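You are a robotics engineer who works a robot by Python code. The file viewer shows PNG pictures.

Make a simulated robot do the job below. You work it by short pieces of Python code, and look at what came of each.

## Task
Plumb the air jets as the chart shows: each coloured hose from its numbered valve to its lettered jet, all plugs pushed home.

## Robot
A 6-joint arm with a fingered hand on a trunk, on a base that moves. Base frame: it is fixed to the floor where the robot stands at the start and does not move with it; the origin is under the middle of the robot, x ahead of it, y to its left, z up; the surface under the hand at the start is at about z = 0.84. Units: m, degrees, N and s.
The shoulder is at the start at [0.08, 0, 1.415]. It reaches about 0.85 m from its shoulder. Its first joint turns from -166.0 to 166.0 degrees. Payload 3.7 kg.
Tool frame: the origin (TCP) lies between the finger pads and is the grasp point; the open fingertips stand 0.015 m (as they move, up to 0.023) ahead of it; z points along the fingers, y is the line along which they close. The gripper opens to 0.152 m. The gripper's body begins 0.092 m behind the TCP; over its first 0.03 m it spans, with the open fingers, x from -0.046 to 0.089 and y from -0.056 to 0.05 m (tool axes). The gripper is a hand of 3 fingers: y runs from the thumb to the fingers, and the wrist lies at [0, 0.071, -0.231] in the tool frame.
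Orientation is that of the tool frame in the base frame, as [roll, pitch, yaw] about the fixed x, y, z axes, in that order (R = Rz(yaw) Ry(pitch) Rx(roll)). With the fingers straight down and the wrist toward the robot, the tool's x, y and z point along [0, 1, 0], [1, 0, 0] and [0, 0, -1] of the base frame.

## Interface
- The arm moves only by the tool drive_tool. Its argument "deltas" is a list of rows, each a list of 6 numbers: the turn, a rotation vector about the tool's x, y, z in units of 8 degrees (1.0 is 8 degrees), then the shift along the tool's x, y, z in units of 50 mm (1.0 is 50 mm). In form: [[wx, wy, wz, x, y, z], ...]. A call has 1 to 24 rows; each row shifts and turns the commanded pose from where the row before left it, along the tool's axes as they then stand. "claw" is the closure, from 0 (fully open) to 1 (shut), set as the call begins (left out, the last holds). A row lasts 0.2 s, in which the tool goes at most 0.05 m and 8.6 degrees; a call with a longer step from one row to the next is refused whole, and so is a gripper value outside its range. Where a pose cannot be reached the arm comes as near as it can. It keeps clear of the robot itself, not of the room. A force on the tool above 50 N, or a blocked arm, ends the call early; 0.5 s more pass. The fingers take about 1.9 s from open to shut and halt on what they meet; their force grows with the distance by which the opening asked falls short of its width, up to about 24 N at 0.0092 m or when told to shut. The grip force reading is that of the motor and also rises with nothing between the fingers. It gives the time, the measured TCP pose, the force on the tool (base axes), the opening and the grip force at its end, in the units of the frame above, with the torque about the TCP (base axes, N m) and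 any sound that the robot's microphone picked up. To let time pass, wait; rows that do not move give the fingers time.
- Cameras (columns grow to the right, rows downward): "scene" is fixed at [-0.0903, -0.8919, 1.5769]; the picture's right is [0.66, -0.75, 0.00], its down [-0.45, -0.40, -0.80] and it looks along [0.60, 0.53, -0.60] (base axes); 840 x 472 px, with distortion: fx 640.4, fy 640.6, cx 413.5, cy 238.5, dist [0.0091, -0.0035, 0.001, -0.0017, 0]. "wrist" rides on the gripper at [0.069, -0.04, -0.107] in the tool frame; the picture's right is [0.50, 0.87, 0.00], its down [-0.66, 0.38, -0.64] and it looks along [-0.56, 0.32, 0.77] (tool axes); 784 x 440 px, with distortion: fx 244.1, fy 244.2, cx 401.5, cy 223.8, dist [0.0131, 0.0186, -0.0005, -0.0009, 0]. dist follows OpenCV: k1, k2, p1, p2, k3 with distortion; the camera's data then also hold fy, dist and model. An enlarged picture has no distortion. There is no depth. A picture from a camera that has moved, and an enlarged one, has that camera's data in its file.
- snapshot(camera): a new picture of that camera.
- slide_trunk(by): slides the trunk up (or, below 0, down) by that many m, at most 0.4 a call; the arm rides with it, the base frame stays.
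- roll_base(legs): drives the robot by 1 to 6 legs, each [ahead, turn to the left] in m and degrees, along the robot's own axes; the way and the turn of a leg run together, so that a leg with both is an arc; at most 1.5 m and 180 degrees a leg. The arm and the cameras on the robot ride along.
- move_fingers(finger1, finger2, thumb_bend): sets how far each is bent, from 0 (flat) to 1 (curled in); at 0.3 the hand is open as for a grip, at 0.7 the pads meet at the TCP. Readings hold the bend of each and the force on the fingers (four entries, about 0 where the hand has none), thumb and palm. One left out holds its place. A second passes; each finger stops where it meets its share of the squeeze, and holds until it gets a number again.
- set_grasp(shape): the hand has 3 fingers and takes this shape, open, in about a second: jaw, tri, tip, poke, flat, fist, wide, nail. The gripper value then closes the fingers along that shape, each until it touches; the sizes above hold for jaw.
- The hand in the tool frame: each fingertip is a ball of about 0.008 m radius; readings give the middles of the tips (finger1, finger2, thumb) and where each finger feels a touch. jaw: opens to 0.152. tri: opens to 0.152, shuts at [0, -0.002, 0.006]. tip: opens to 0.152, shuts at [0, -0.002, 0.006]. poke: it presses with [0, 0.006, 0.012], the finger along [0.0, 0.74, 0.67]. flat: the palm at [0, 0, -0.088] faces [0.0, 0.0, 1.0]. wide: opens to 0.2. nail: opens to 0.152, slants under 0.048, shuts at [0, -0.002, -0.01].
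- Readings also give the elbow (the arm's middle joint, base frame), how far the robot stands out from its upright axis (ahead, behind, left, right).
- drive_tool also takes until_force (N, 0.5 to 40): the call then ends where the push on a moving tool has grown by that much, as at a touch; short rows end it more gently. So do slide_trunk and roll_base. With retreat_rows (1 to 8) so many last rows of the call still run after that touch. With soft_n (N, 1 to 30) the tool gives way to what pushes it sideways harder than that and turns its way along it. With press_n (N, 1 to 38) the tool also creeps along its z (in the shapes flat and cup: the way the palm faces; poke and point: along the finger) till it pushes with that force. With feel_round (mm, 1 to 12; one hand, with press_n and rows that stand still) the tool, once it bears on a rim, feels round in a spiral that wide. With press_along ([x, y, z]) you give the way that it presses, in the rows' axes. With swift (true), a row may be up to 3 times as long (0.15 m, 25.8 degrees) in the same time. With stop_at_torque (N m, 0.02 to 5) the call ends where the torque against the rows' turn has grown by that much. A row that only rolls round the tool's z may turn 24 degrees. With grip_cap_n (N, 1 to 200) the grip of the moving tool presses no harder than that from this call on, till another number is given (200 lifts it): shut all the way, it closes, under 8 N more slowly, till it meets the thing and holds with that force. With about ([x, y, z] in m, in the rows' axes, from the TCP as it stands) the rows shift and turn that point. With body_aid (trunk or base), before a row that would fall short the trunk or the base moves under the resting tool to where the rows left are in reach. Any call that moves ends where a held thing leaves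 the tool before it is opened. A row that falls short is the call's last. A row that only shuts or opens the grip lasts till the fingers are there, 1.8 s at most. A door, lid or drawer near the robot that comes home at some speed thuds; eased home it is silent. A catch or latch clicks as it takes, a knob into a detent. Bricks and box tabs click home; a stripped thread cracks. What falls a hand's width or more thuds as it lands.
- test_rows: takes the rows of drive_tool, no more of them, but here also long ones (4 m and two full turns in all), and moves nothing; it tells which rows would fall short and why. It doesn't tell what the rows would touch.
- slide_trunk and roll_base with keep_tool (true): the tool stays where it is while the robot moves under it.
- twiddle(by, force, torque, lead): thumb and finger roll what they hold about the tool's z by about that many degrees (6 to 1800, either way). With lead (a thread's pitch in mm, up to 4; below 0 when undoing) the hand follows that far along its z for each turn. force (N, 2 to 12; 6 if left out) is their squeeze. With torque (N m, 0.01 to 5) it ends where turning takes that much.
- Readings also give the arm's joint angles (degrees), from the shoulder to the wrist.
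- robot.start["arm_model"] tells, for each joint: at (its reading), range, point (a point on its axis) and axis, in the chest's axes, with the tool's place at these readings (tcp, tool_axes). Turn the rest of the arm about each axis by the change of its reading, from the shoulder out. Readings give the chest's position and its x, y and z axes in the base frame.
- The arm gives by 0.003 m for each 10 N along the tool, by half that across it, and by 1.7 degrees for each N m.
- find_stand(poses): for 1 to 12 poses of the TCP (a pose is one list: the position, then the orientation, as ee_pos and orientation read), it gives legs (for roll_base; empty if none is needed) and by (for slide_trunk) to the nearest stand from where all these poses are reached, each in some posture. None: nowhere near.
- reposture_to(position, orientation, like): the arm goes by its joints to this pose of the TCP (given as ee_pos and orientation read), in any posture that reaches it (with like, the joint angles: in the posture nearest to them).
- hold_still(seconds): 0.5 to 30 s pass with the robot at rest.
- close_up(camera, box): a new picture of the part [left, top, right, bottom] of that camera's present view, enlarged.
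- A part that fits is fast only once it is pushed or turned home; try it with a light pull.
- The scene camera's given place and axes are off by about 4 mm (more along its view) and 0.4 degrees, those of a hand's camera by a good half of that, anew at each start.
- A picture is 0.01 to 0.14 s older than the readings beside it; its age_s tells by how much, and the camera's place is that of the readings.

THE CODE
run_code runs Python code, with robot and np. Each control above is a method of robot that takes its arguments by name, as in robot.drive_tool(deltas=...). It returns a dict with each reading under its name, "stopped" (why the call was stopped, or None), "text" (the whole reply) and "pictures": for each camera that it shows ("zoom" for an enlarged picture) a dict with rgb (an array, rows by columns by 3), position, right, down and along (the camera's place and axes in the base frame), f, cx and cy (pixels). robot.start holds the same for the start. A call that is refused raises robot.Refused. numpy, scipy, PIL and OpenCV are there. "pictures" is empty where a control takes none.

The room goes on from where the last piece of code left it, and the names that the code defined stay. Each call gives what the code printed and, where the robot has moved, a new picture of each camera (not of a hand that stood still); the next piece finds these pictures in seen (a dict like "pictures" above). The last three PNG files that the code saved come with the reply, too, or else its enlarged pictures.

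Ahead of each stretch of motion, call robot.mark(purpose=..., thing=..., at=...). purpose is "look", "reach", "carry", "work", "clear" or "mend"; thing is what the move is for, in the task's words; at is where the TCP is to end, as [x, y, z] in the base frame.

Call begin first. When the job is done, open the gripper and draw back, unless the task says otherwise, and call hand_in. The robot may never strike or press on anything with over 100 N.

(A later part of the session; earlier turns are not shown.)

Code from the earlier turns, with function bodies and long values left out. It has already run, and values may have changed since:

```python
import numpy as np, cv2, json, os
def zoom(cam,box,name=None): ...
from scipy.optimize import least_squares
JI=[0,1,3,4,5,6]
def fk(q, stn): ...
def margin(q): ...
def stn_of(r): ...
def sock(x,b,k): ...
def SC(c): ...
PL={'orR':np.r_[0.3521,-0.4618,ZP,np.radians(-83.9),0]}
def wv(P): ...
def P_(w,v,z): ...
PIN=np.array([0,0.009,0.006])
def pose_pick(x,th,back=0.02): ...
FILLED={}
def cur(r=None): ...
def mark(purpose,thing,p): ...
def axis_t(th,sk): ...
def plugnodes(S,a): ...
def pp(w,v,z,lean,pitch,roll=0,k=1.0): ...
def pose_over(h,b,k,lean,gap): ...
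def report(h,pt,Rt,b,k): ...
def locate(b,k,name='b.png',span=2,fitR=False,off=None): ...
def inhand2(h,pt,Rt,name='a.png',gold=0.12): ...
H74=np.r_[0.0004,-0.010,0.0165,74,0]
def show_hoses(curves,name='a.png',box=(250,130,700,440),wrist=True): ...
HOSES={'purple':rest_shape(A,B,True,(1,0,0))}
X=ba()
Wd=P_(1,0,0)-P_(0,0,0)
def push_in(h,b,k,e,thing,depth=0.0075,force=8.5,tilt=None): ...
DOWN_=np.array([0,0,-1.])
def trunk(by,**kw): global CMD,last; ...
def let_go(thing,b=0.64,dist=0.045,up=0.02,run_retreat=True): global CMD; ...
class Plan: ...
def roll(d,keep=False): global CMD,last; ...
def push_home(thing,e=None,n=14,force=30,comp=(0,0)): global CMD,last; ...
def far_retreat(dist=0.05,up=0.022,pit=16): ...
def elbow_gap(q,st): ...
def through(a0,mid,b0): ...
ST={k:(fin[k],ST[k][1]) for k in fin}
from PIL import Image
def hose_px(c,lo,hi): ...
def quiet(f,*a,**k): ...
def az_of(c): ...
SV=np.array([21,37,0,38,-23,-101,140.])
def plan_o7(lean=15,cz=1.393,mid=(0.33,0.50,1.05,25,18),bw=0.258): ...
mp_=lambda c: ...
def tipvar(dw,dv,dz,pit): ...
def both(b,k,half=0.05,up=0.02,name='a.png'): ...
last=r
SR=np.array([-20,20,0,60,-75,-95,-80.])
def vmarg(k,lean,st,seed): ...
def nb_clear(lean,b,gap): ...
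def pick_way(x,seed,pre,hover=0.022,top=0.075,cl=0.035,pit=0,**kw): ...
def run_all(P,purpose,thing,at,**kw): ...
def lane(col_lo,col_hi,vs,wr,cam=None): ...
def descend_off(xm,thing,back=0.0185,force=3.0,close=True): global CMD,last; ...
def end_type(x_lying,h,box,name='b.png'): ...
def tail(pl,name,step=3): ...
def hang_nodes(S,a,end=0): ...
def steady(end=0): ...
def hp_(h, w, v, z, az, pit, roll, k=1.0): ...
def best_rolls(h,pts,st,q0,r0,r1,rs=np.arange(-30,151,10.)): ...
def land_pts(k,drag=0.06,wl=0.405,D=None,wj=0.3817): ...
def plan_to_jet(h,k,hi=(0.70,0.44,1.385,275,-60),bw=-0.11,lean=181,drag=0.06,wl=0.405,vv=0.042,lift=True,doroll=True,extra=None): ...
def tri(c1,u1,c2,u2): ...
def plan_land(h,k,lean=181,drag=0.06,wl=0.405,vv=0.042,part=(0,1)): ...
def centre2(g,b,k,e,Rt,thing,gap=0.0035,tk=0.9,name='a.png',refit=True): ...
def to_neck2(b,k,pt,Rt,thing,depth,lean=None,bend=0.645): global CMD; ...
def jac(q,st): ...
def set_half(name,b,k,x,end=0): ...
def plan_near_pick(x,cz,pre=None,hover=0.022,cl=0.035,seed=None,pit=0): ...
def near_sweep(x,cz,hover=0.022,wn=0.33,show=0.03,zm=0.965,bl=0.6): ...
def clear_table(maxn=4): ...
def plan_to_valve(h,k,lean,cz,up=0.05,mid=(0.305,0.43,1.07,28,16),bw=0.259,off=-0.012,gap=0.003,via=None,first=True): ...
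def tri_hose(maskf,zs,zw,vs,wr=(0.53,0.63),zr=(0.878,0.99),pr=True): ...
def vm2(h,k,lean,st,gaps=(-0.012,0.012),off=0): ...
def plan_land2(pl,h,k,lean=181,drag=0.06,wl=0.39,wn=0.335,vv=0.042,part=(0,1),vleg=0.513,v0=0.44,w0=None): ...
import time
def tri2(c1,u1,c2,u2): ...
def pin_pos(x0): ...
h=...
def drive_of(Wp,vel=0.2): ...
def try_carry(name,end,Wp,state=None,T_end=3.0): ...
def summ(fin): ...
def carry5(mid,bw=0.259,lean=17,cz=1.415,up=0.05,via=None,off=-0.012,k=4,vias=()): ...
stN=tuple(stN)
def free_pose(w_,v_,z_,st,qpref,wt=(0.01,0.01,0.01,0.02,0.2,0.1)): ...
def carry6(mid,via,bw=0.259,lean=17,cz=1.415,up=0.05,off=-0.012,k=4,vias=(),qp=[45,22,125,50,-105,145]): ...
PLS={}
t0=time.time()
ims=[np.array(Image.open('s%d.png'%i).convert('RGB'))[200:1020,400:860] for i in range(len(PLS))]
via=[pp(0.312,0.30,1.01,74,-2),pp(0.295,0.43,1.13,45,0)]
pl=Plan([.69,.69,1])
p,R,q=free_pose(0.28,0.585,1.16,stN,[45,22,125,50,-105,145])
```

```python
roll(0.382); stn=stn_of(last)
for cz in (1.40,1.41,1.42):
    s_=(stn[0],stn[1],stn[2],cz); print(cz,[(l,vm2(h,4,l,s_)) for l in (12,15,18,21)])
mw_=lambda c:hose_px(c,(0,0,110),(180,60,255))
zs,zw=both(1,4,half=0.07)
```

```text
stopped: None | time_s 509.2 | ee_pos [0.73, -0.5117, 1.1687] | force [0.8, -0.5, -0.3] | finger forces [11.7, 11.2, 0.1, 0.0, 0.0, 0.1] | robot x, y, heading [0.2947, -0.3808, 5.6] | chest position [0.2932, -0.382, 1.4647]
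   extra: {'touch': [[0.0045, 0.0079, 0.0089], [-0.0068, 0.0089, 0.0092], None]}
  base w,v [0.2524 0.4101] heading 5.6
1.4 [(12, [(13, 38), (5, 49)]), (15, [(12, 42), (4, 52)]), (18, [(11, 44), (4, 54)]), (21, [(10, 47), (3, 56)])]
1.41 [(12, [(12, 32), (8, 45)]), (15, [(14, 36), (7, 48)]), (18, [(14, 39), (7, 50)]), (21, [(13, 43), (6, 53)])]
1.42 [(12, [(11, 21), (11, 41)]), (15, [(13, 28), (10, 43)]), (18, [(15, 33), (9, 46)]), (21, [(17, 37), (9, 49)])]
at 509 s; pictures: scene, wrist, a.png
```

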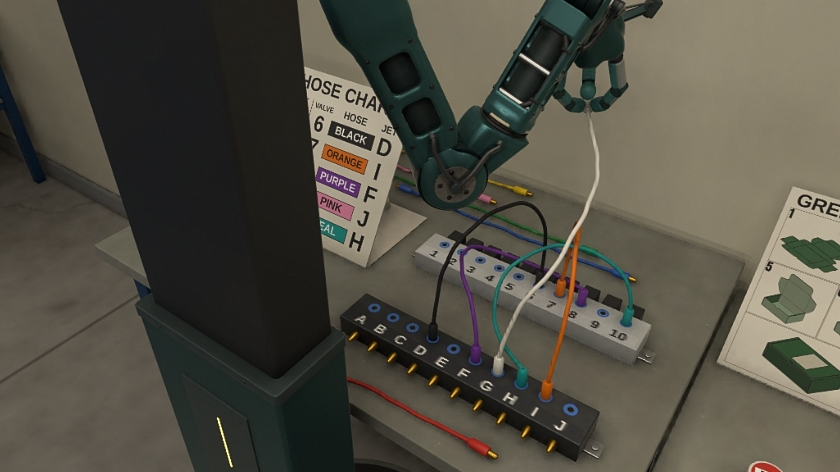

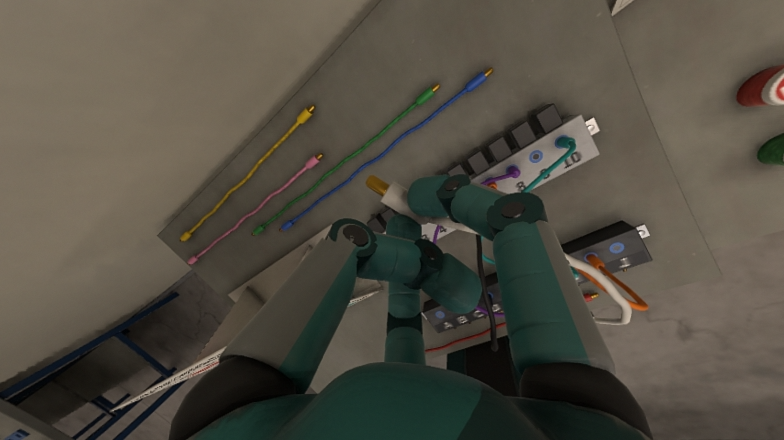

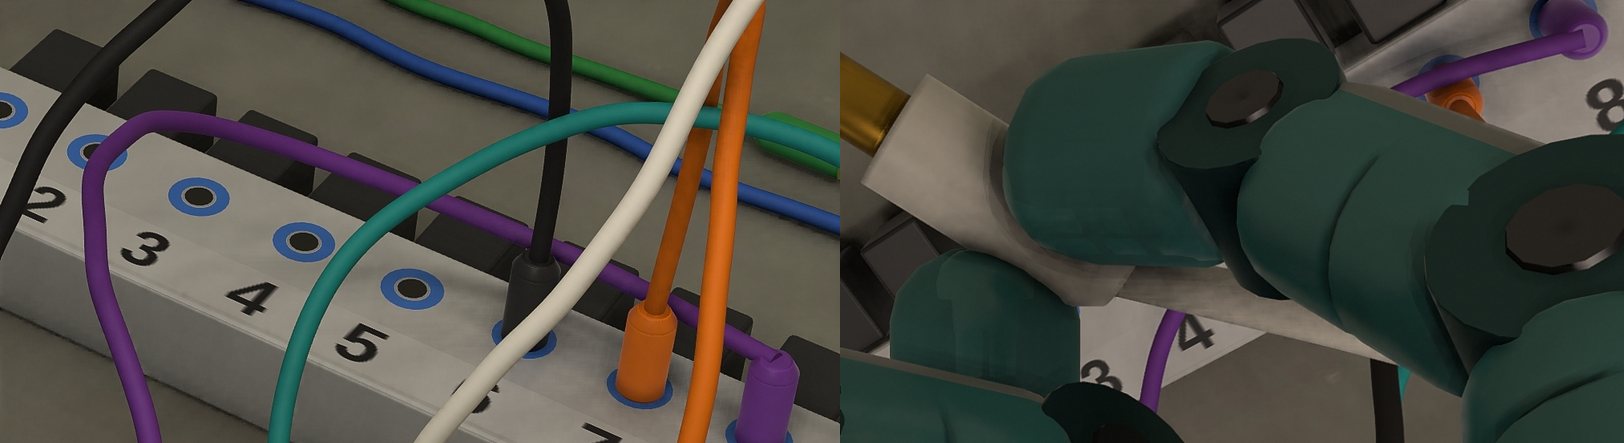

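```python
cz5=1.418; up=stn[3]-cz5
pl=plan_to_valve(h,4,17,cz5,up=up,off=-0.012,gap=0.008,first=False); pl.show(h,2)
if pl.ok:
    run_all(pl.steps[0][1],'carry','white hose plug to valve 5',sock(X,1,4)+[0,0,0.03])
    zs,zw=both(1,4,half=0.06,up=0.03)
    o=tri_hose(mp_,SC(zs) if 'dist' not in zs and False else zs,zw,(0.51,0.525,0.54,0.55,0.56,0.575))
```

```text
rows 14 ikerr 0.0000 margin 5 (5, [24, 19, 109, 13, -110, 143]) max dq 9 end [9, 28, 50, -17, -107, 154] {'h_black': (0.0107, 'f1.1', 13)}
ride {'valves': (0.022, 'f3.0'), 'coils': (0.015, 'f3.0'), 'plug6': (0.015, 'f1.tip'), 'h_purple': (-0.004, 'f2.tip'), 'h_black': (0.007, 'f1.1')} 
elbow 0.232 True
0.0 [0.687 0.58  1.159] [ 0.91 -0.41  0.02] 178 [  45   16  136   51 -105  145]
0.4 [0.686 0.58  1.121] [ 0.91 -0.38 -0.15] 165 [  38   17  131   40 -108  144]
0.8 [0.68  0.58  1.071] [ 0.86 -0.33 -0.39] 57 [  31   17  121   25 -110  143]
1.2 [0.669 0.577 1.028] [ 0.75 -0.27 -0.6 ] 26 [  24   19  109   13 -110  143]
1.6 [0.651 0.57  0.995] [ 0.59 -0.21 -0.78] 21 [  19   21   96    2 -110  144]
2.0 [0.629 0.562 0.973] [ 0.4  -0.14 -0.91] 19 [  14   23   81   -6 -110  147]
2.4 [0.598 0.554 0.956] [ 0.17 -0.06 -0.98] 17 [  11   26   64  -13 -109  151]
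2.8 [0.569 0.55  0.945] [ 0. -0. -1.] 17 [   9   28   50  -17 -107  154]
3.5 [0.569 0.55  0.942] [ 0. -0. -1.] 17 [   9   28   50  -17 -107  154]
3.8 [0.569 0.55  0.922] [ 0. -0. -1.] 17 [   9   28   50  -17 -107  154]
4.2 [0.569 0.55  0.902] [ 0. -0. -1.] 17 [   9   28   50  -17 -107  154]
4.8 [0.569 0.55  0.898] [ 0. -0. -1.] 17 [   9   28   50  -17 -107  154]
  err mm [-0.9 -0.4  1.4] deg [-0.22 -0.21  0.15]
stopped: None | time_s 513.0 | ee_pos [0.6307, -0.4854, 0.9607] | force [0.3, 0.2, -0.9] | wrist_torque [0.0, -0.01, -0.05] | bend [0.7, 0.69, 1.0] | finger forces [11.9, 11.7, 0.1, 0.1, 0.0, 0.0] | joint angles [9.4, 27.6, 0.0, 51.8, -16.9, -107.8, 153.7] | chest position [0.293, -0.382, 1.4647]
   extra: {'touch': [[0.0049, 0.0071, 0.0095], [-0.0076, 0.008, 0.0086], None], "joints allow a turn about the tool's z of": [20.0, -40.0]}
0.51 [0.563  0.51   0.9255] 18.8
0.525 [0.5735 0.525  0.918 ] 20.9
0.54 [0.582 0.54  0.912] 22.5
0.55 [0.584  0.55   0.9075] 13.6
0.56 [0.5895 0.56   0.906 ] 23.6
0.575 [0.592 0.575 0.904] 24.3
at 513 s; pictures: scene, wrist, a.png
```

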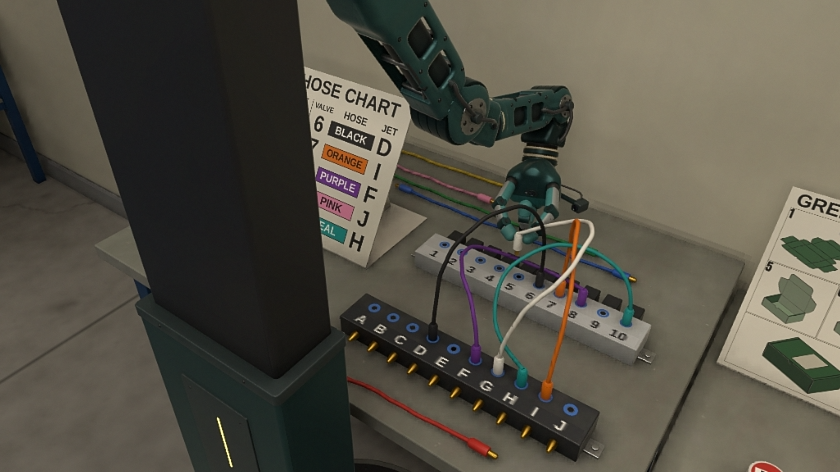

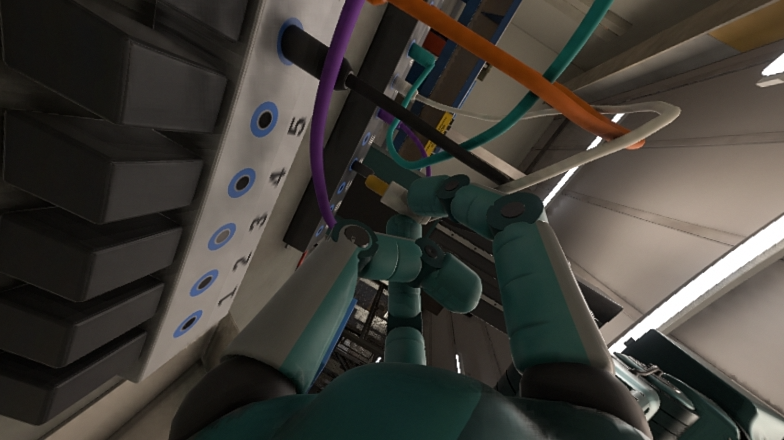

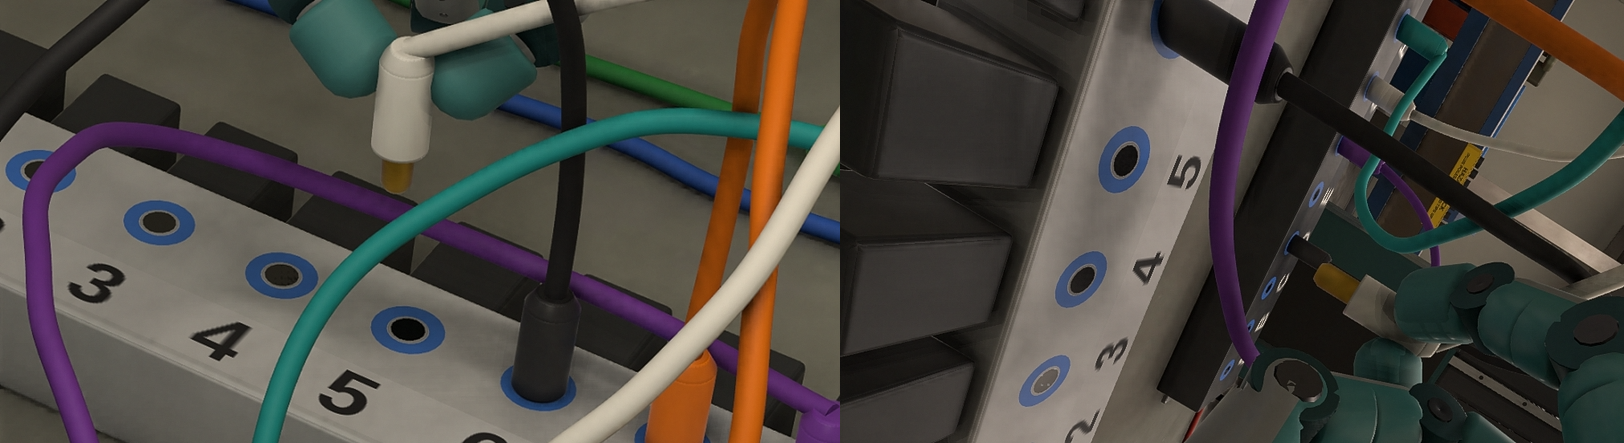

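```python
trunk(cz5-stn_of(last)[3]); stn=stn_of(last)
pt,Rt=locate(1,4); g=inhand2(h,pt,Rt); e=report(g,pt,Rt,1,4)
zs,zw=both(1,4,name='c.png')
```

```text
stopped: None | time_s 514.1 | ee_pos [0.6297, -0.4846, 0.9129] | force [-0.2, 0.6, -0.4] | joint angles [9.4, 27.6, 0.0, 51.7, -16.8, -107.6, 153.8] | chest position [0.2927, -0.3803, 1.4183]
   extra: {'touch': [[0.0058, 0.0078, 0.0088], [-0.0073, 0.0076, 0.009], None]}
locate: n [0, 29, 40] med px 0.06 tool - reading mm (w,v,z) [-1.7 -1.6  1.5] deg [-0.14 -0.02  0.06] dR -0.00007
two views: shoulder [-0.0003 -0.0114  0.0136] theta 74.9 skew -1.7 x 0.0004 [84, 56] med 0.142
pin tip - socket (w,v,z) mm [-14.7  -1.9   9. ] tilt (w,v) deg [2.4 0.7]
at 514 s; pictures: scene, wrist, b.png, a.png, c.png
```

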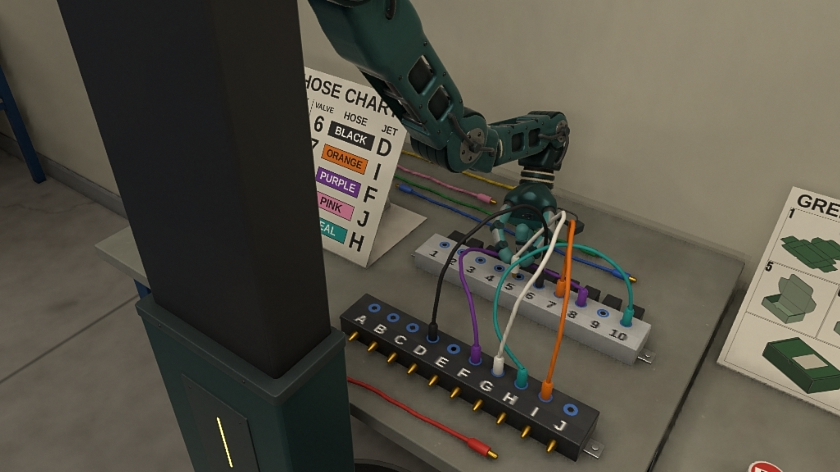

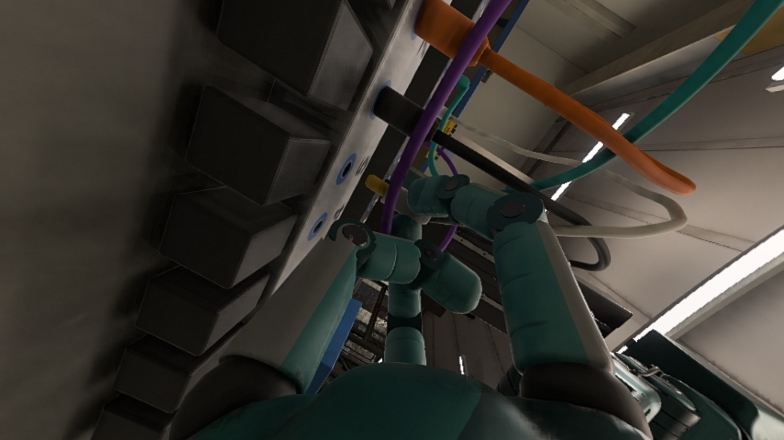

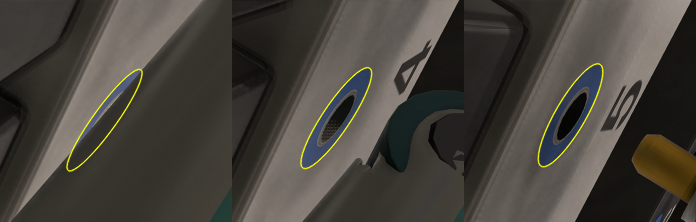

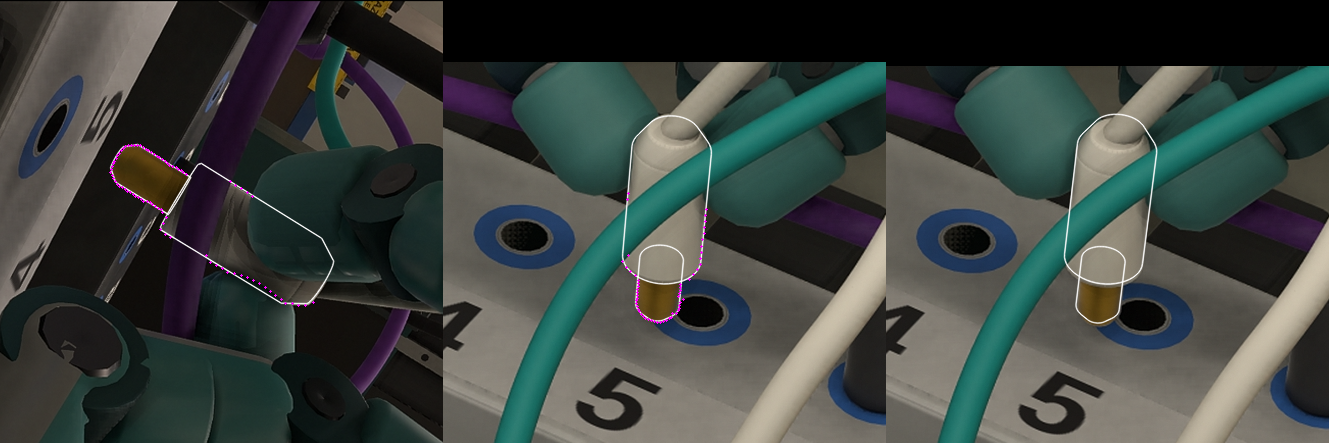

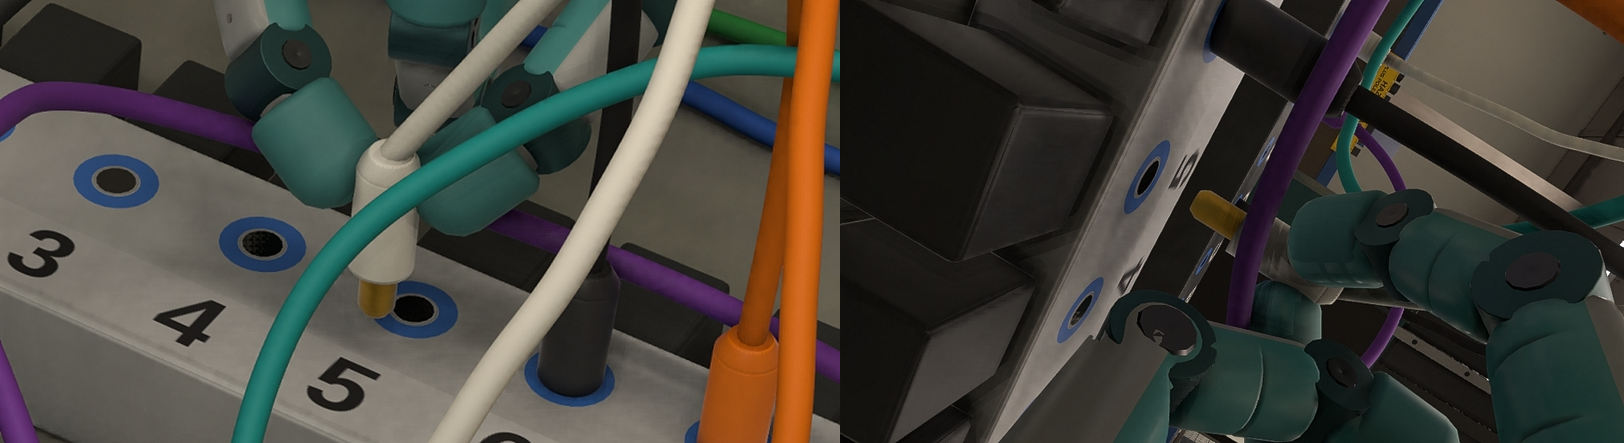

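```python
e,pt,Rt,g=centre2(g,1,4,e,Rt,'white hose plug into valve 5',tk=0,refit=False)
g=inhand2(g,pt,Rt); e=report(g,pt,Rt,1,4)
```

```text
err mm [1.7 1.2 1.8] deg [-0.04  0.09 -0.01]
stopped: None | time_s 515.6 | ee_pos [0.6462, -0.4837, 0.9092] | force [-0.1, 0.4, -0.3] | wrist_torque [0.0, 0.03, 0.02] | bend [0.7, 0.69, 1.0] | finger forces [12.0, 11.6, 0.1, 0.1, 0.1, 0.1] | joint angles [9.2, 32.7, 0.0, 41.0, -16.3, -102.3, 155.6] | chest position [0.2928, -0.3803, 1.4184]
   extra: {'touch': [[0.0051, 0.0081, 0.0094], [-0.0067, 0.0085, 0.0091], None], "joints allow a turn about the tool's z of": [20.0, -20.0]}
locate: n [0, 13, 40] med px 0.07 tool - reading mm (w,v,z) [-3.1 -1.4 -1. ] deg [-0.06 -0.11  0.12] dR -0.00007
pin tip - socket (w,v,z) mm [ 0.4 -0.8  2.9] tilt (w,v) deg [2.4 0.6]
two views: shoulder [-0.0004 -0.011   0.0137] theta 73.5 skew -2.4 x 0.0004 [85, 59] med 0.162
pin tip - socket (w,v,z) mm [-0.1 -1.   3.2] tilt (w,v) deg [1.  0.4]
at 516 s; pictures: scene, wrist, b.png, a.png
```

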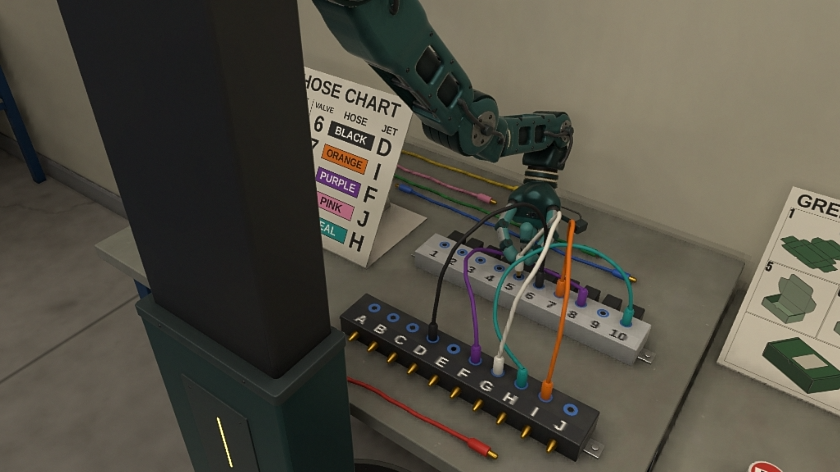

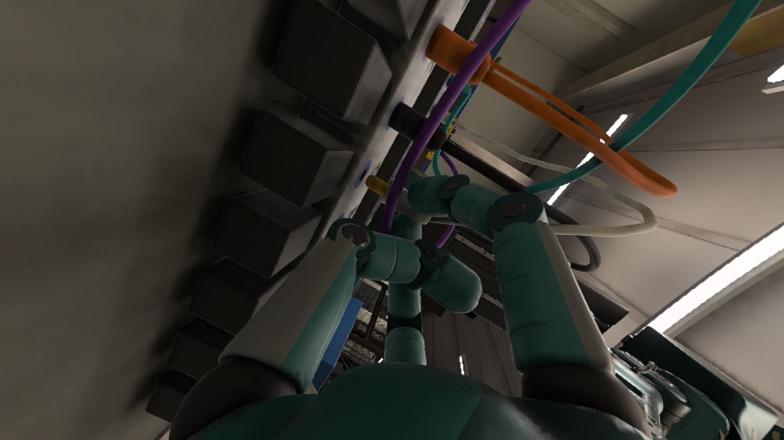

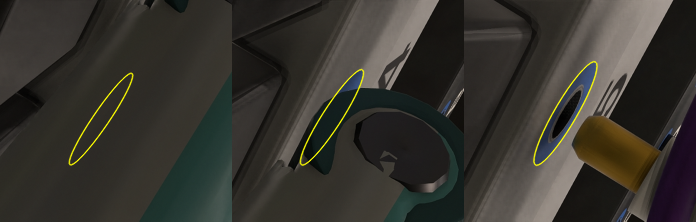

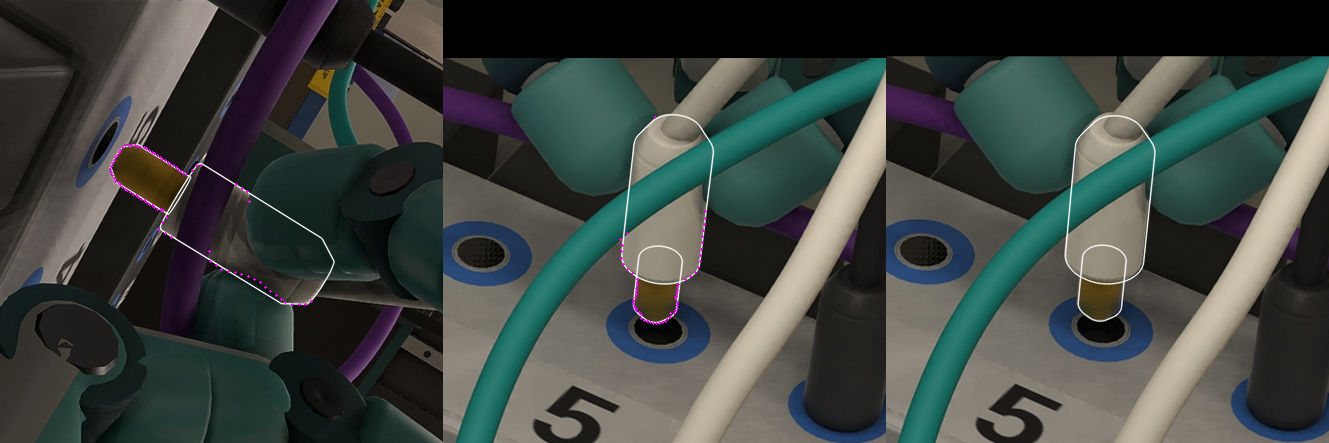

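```python
OFF=(pt-cur()[0],Rt@cur()[1].T)
r=push_in(g,1,4,e,'white hose plug into valve 5',depth=0.009,force=7)
pt,Rt=cur()[0]+OFF[0],OFF[1]@cur()[1]
g2=inhand2(g,pt,Rt); e=report(g2,pt,Rt,1,4)
zs,zw=both(1,4,name='c.png')
```

```text
err mm [ 1.4 -0.   2.3] deg [-0.17  0.15 -0.11]
stopped: None | time_s 517.9 | ee_pos [0.6462, -0.486, 0.8975] | force [0.6, -0.4, 3.2] | wrist_torque [-0.01, 0.07, 0.01] | bend [0.7, 0.69, 1.0] | finger forces [11.1, 10.6, 0.0, 0.1, 0.0, 0.0] | joint angles [9.3, 34.9, 0.0, 34.1, -16.2, -97.9, 156.9] | chest position [0.2927, -0.3803, 1.4184]
   extra: {'touch': [[0.0054, 0.007, 0.0085], [-0.0071, 0.0077, 0.0079], None], "joints allow a turn about the tool's z of": [20.0, -20.0]}
  went down mm 11.7 => depth about 8.5
two views: shoulder [-0.001  -0.0065  0.0143] theta 77.0 skew -2.1 x -0.0004 [49, 36] med 0.110
pin tip - socket (w,v,z) mm [-1.7  0.9 -4.4] tilt (w,v) deg [ 4.3 -0.2]
at 518 s; pictures: scene, wrist, a.png, c.png
```

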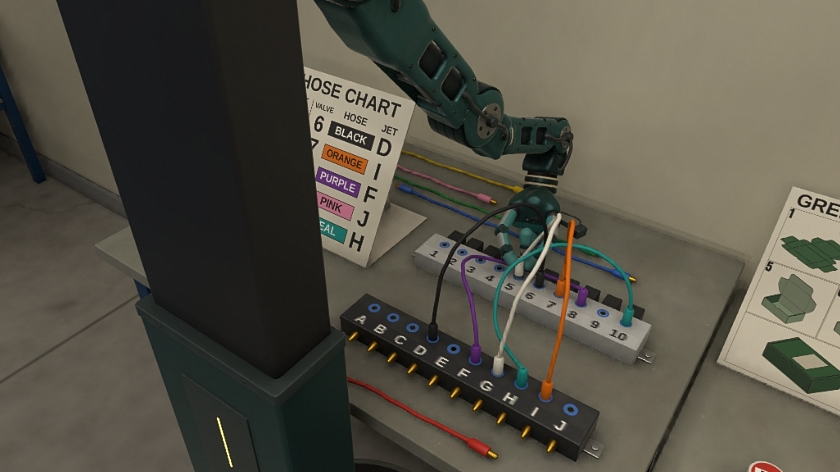

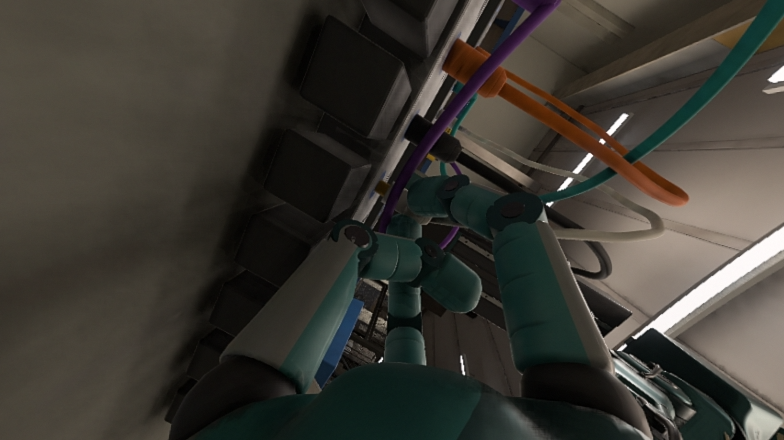

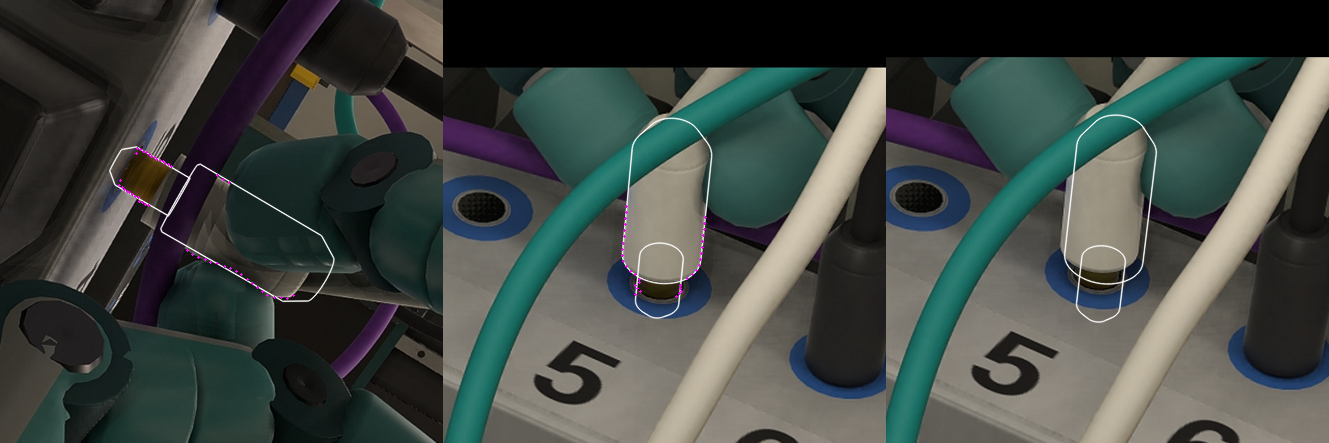

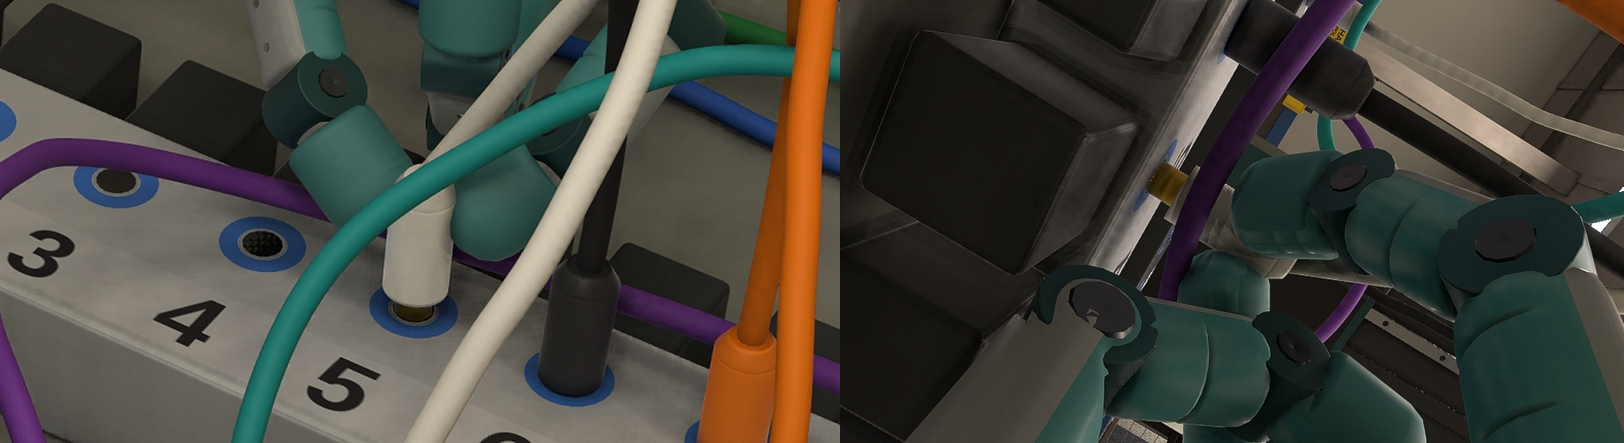

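```python
e=to_neck2(1,4,pt,Rt,'white hose plug in valve 5',0.0061)
zs,zw=both(1,4)
```

```text
err mm [1.  0.5 0.6] deg [ 0.04 -0.09  0.01]
stopped: None | time_s 518.4 | ee_pos [0.6458, -0.4855, 0.8971] | force [1.2, -0.4, -1.6] | wrist_torque [0.03, -0.04, 0.0] | bend [0.7, 0.69, 1.0] | finger forces [12.2, 11.7, 0.0, 0.0, 0.1, 0.1] | joint angles [9.4, 34.2, 0.0, 35.9, -16.2, -98.7, 156.5] | chest position [0.2934, -0.3808, 1.4191]
   extra: {'touch': [[0.0054, 0.0069, 0.0071], [-0.0067, 0.0085, 0.0081], None], "joints allow a turn about the tool's z of": [20.0, -20.0]}
stopped: None | time_s 519.7 | ee_pos [0.6457, -0.4853, 0.8986] | force [-0.1, 0.6, 0.2] | bend [0.64, 0.64, 1.0] | finger forces [0.1, 0.0, 0.1, 0.0, 0.0, 0.0]
   extra: {'mean force': [0.5, -0.05, -0.58]}
  shift (w,v,z) mm [-3.1  0.9 18.5] turn 3.4
  err mm [-0.1  0.6 -1.9] deg [ 0.17 -0.13 -0.15]
stopped: None | time_s 520.8 | ee_pos [0.6424, -0.4857, 0.9151] | force [-0.4, 0.8, -1.0] | wrist_torque [-0.03, 0.01, 0.0] | bend [0.64, 0.64, 1.0] | finger forces [0.0, 0.1, 0.0, 0.0, 0.0, 0.0] | joint angles [9.8, 32.5, 0.0, 42.1, -15.1, -105.1, 152.9] | chest position [0.2933, -0.3814, 1.4193]
   extra: {"joints allow a turn about the tool's z of": [20.0, -20.0]}
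locate: n [10, 40, 29] med px 0.07 tool - reading mm (w,v,z) [-3.2 -2.5  0.4] deg [-0.08  0.04  0.02] dR -0.00008
NECK - socket mm [-0.2 -1.8 42.2]
at 521 s; pictures: scene, wrist, b.png, a.png
```

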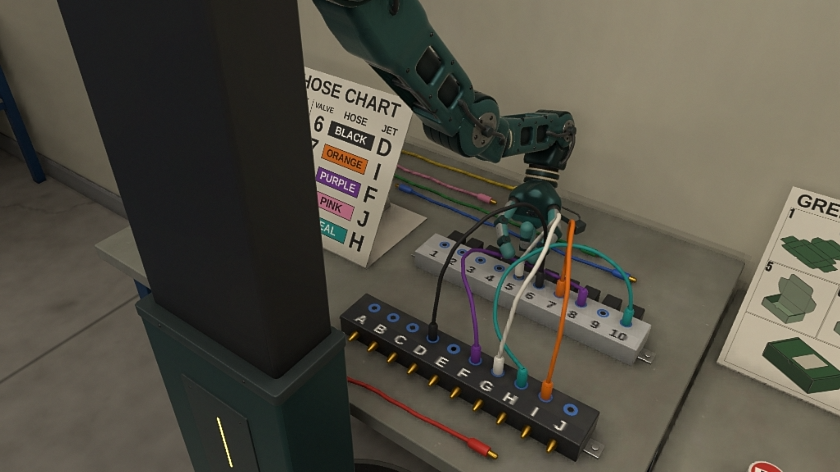

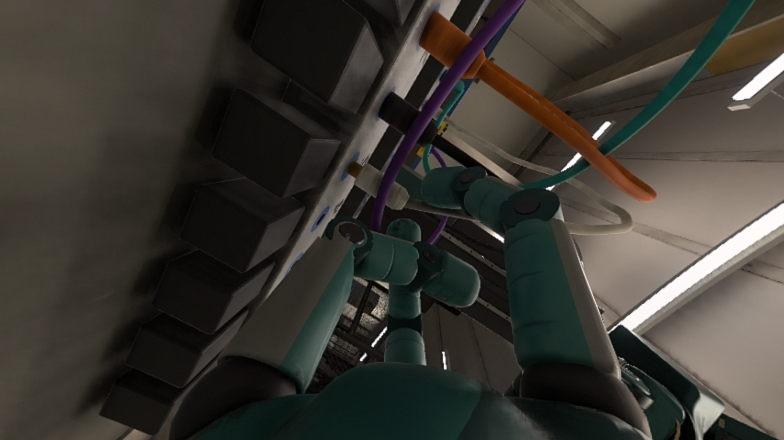

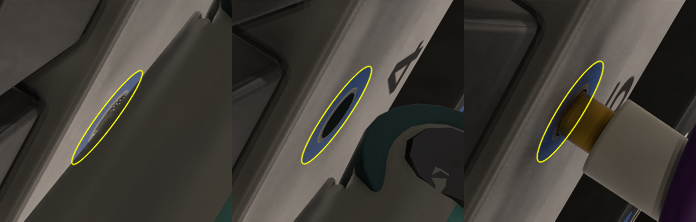

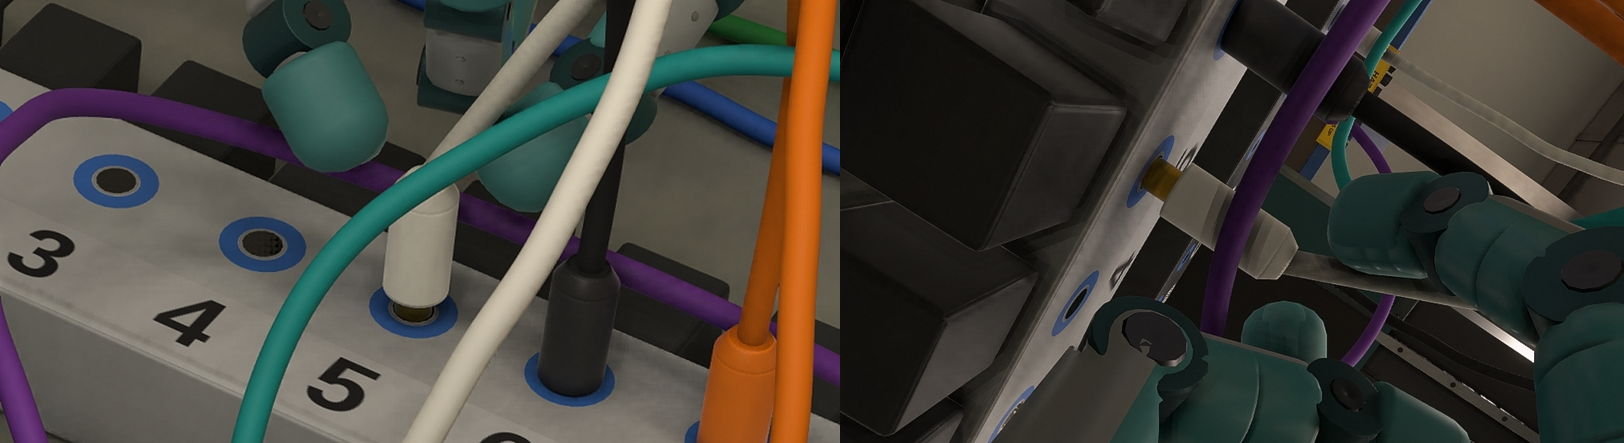

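```python
r=push_home('white hose plug in valve 5',e,n=14,force=28)
zs,zw=both(1,4)
```

```text
stopped: None | time_s 521.9 | ee_pos [0.6415, -0.4851, 0.9141] | force [-0.3, -0.2, 1.1] | bend [0.71, 0.72, 1.0] | finger forces [0.1, 0.3, 0.0, 0.0, 0.1, 0.0]
   extra: {'mean force': [-0.57, 0.01, 0.82], 'touch': [None, [-0.0028, -0.0007, 0.0043], None]}
  err mm [ 1.1  2.3 11.2] deg [-0.2   0.48 -0.25]
stopped: stopped in row 14: the force on the tool changed by as much as was asked; the commanded pose now lies on the row's line, as far along as the tool got | time_s 525.3 | ee_pos [0.6439, -0.4858, 0.9012] | force [0.7, 1.3, 6.8] | wrist_torque [0.02, 0.04, 0.01] | bend [0.71, 0.71, 1.0] | finger forces [8.3, 11.2, 0.1, 0.0, 0.1, 0.0] | joint angles [10.1, 37.3, 0.0, 29.2, -15.0, -97.8, 155.0] | chest position [0.2925, -0.3799, 1.4175]
   extra: {'touch': [[0.004, 0.003, 0.005], [-0.0063, 0.0033, 0.0062], None], "joints allow a turn about the tool's z of": [20.0, -10.0], 'heard': 'snap', 'stopped in row 14': "the force on the tool changed by as much as was asked; the commanded pose now lies on the row's line, as far along as the tool got"}
SOUND: ['heard: snap']
at 525 s; pictures: scene, wrist, a.png
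```

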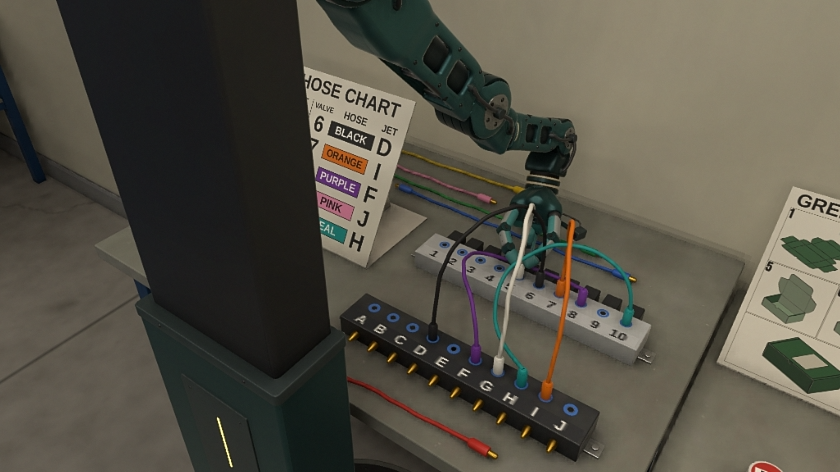

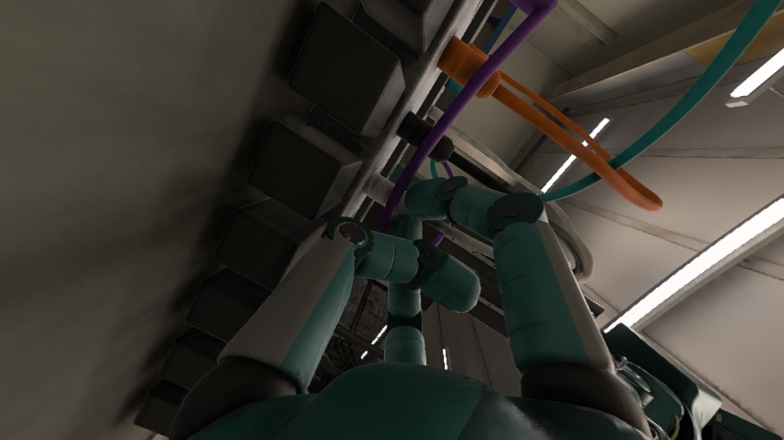

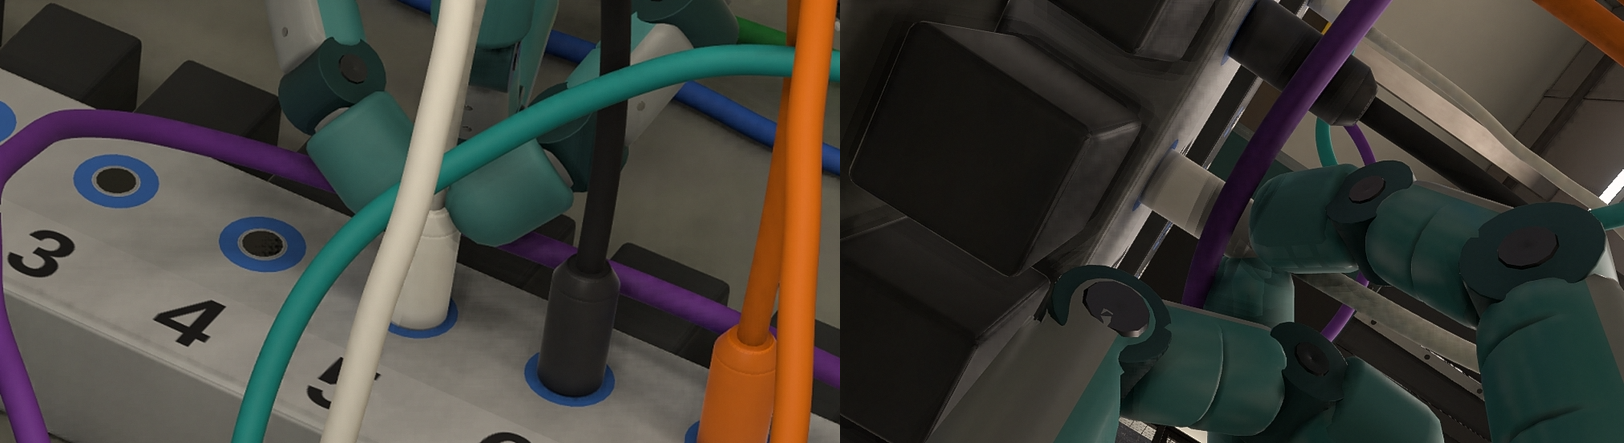

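```python
let_go('white hose plug in valve 5',run_retreat=False); FILLED[(1,4)]='white'
time.sleep(2); z=zoom('scene',(400,170,660,400)); zs,zw=both(1,4,half=0.09,up=0.06)
```

```text
err mm [-0.3 -0.9 -1.3] deg [ 0.19 -0.46 -0.2 ]
stopped: None | time_s 526.1 | ee_pos [0.6436, -0.4867, 0.9036] | force [0.4, 2.8, 0.5] | wrist_torque [0.04, 0.01, 0.01] | bend [0.71, 0.71, 1.0] | finger forces [7.9, 9.3, 0.0, 0.0, 0.1, 0.1] | joint angles [10.1, 35.4, 0.0, 33.9, -15.0, -100.1, 154.2] | chest position [0.294, -0.3809, 1.4184]
   extra: {'touch': [[0.0036, 0.0023, 0.006], [-0.0055, 0.0014, 0.0058], None], "joints allow a turn about the tool's z of": [20.0, -10.0]}
stopped: None | time_s 527.3 | ee_pos [0.6425, -0.4888, 0.9051] | force [-0.4, 0.2, 0.8] | bend [0.64, 0.64, 1.0] | finger forces [0.0, 0.0, 0.0, 0.0, 0.0, 0.0]
   extra: {'mean force': [0.25, 0.47, 0.12]}
at 527 s; pictures: scene, wrist, a.png
```

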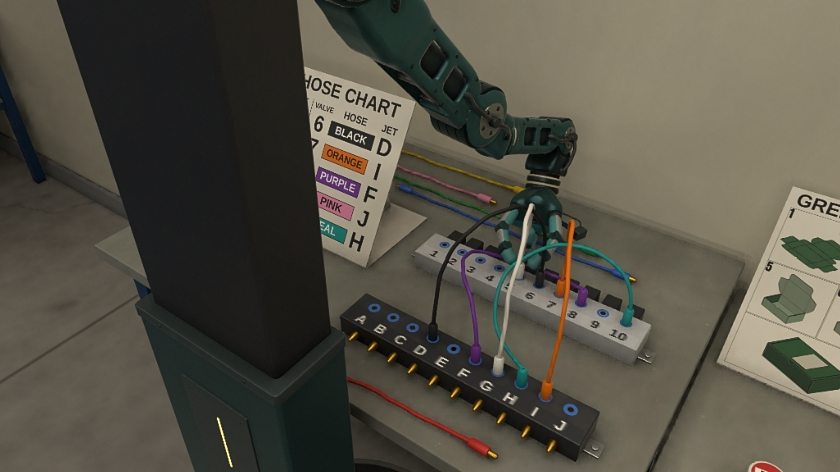

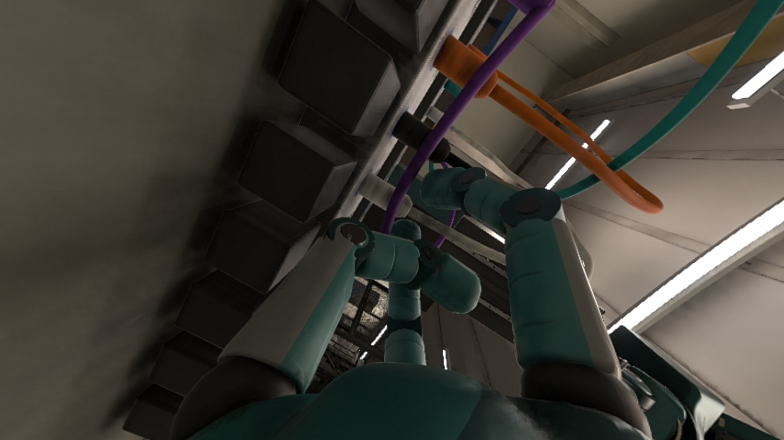

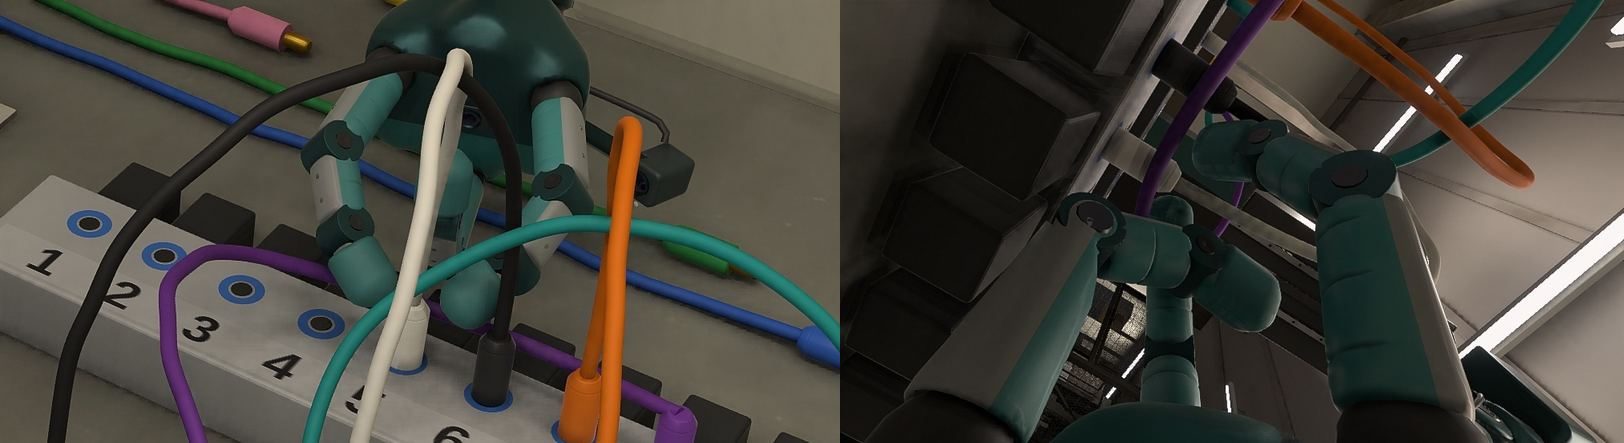

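```python
a0=plugnodes(wv(sock(X,0,6)),DOWN_); b0=plugnodes(wv(sock(X,1,4)),DOWN_)[::-1]
Qw=through(a0,np.array([[0.386,0.621,0.97],[0.42,0.608,1.045],[0.48,0.587,1.074],[0.54,0.566,1.045],[0.576,0.553,0.97]]),b0)
HOSES['white']=Qw; ST['white']=(Qw,(1,1))
x=PL['grR']; pk_,Rk_=pose_pick(x,74,0.0185)
pl=pick_way(x,SR,far_retreat(),zmin=0.92); print(pl.ok); pl.show(H74,3)
show_hoses([(HOSES[n],(255,255,0)) for n in ('white','black')],name='b.png')
```

```text
len 0.439
rows 36 ikerr 0.0000 margin 8 (15, [5, 24, 61, -35, -107, 51]) max dq 9 end [9, 24, 66, -56, -82, -94] {'table': (0.0226, 'f1.tip', 35), 'coils': (0.0163, 'f3.0', 0), 'plug6': (0.0099, 'f1.tip', 0), 'plug5': (0.0037, 'f2.tip', 0), 'h_purple': (-0.0037, 'f2.tip', 0), 'h_black': (0.0105, 'f1.tip', 0), 'h_white': (0.0029, 'f2.tip', 0)}
True
0.0 [0.576 0.556 0.891] [-0. -0. -1.] 17 [  10   35   35  -15 -101  154]
0.6 [0.622 0.545 0.909] [ 0.21 -0.08 -0.97] 18 [  10   31   57  -10 -107  150]
1.2 [0.64  0.567 0.908] [ 0.1  -0.2  -0.97] 36 [   7   30   57  -13 -107  131]
1.8 [0.657 0.598 0.906] [-0.12 -0.25 -0.96] 54 [   5   29   56  -18 -107  109]
2.4 [0.681 0.627 0.906] [-0.37 -0.2  -0.91] 72 [   5   27   57  -25 -107   85]
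3.0 [0.708 0.648 0.907] [-0.59 -0.07 -0.8 ] 88 [   5   25   59  -33 -107   59]
3.6 [0.733 0.657 0.907] [-0.75  0.12 -0.65] 101 [   6   23   63  -41 -107   32]
4.2 [0.752 0.657 0.907] [-0.82  0.35 -0.46] 112 [   7   22   67  -48 -106    5]
4.8 [0.762 0.651 0.907] [-0.77  0.58 -0.26] 119 [   7   21   71  -53 -104  -23]
5.4 [0.764 0.641 0.91 ] [-0.61  0.78 -0.1 ] 122 [   8   22   74  -57 -100  -50]
6.0 [0.76  0.631 0.914] [-0.36  0.93 -0.01] 115 [  9  22  77 -58 -96 -77]
6.6 [0.757 0.623 0.914] [-0.06  1.    0.01] 95 [  9  23  77 -56 -90 -99]
7.2 [0.757 0.622 0.865] [-0.  1. -0.] 90 [  9  24  66 -56 -82 -94]
at 527 s; pictures: b.png
```

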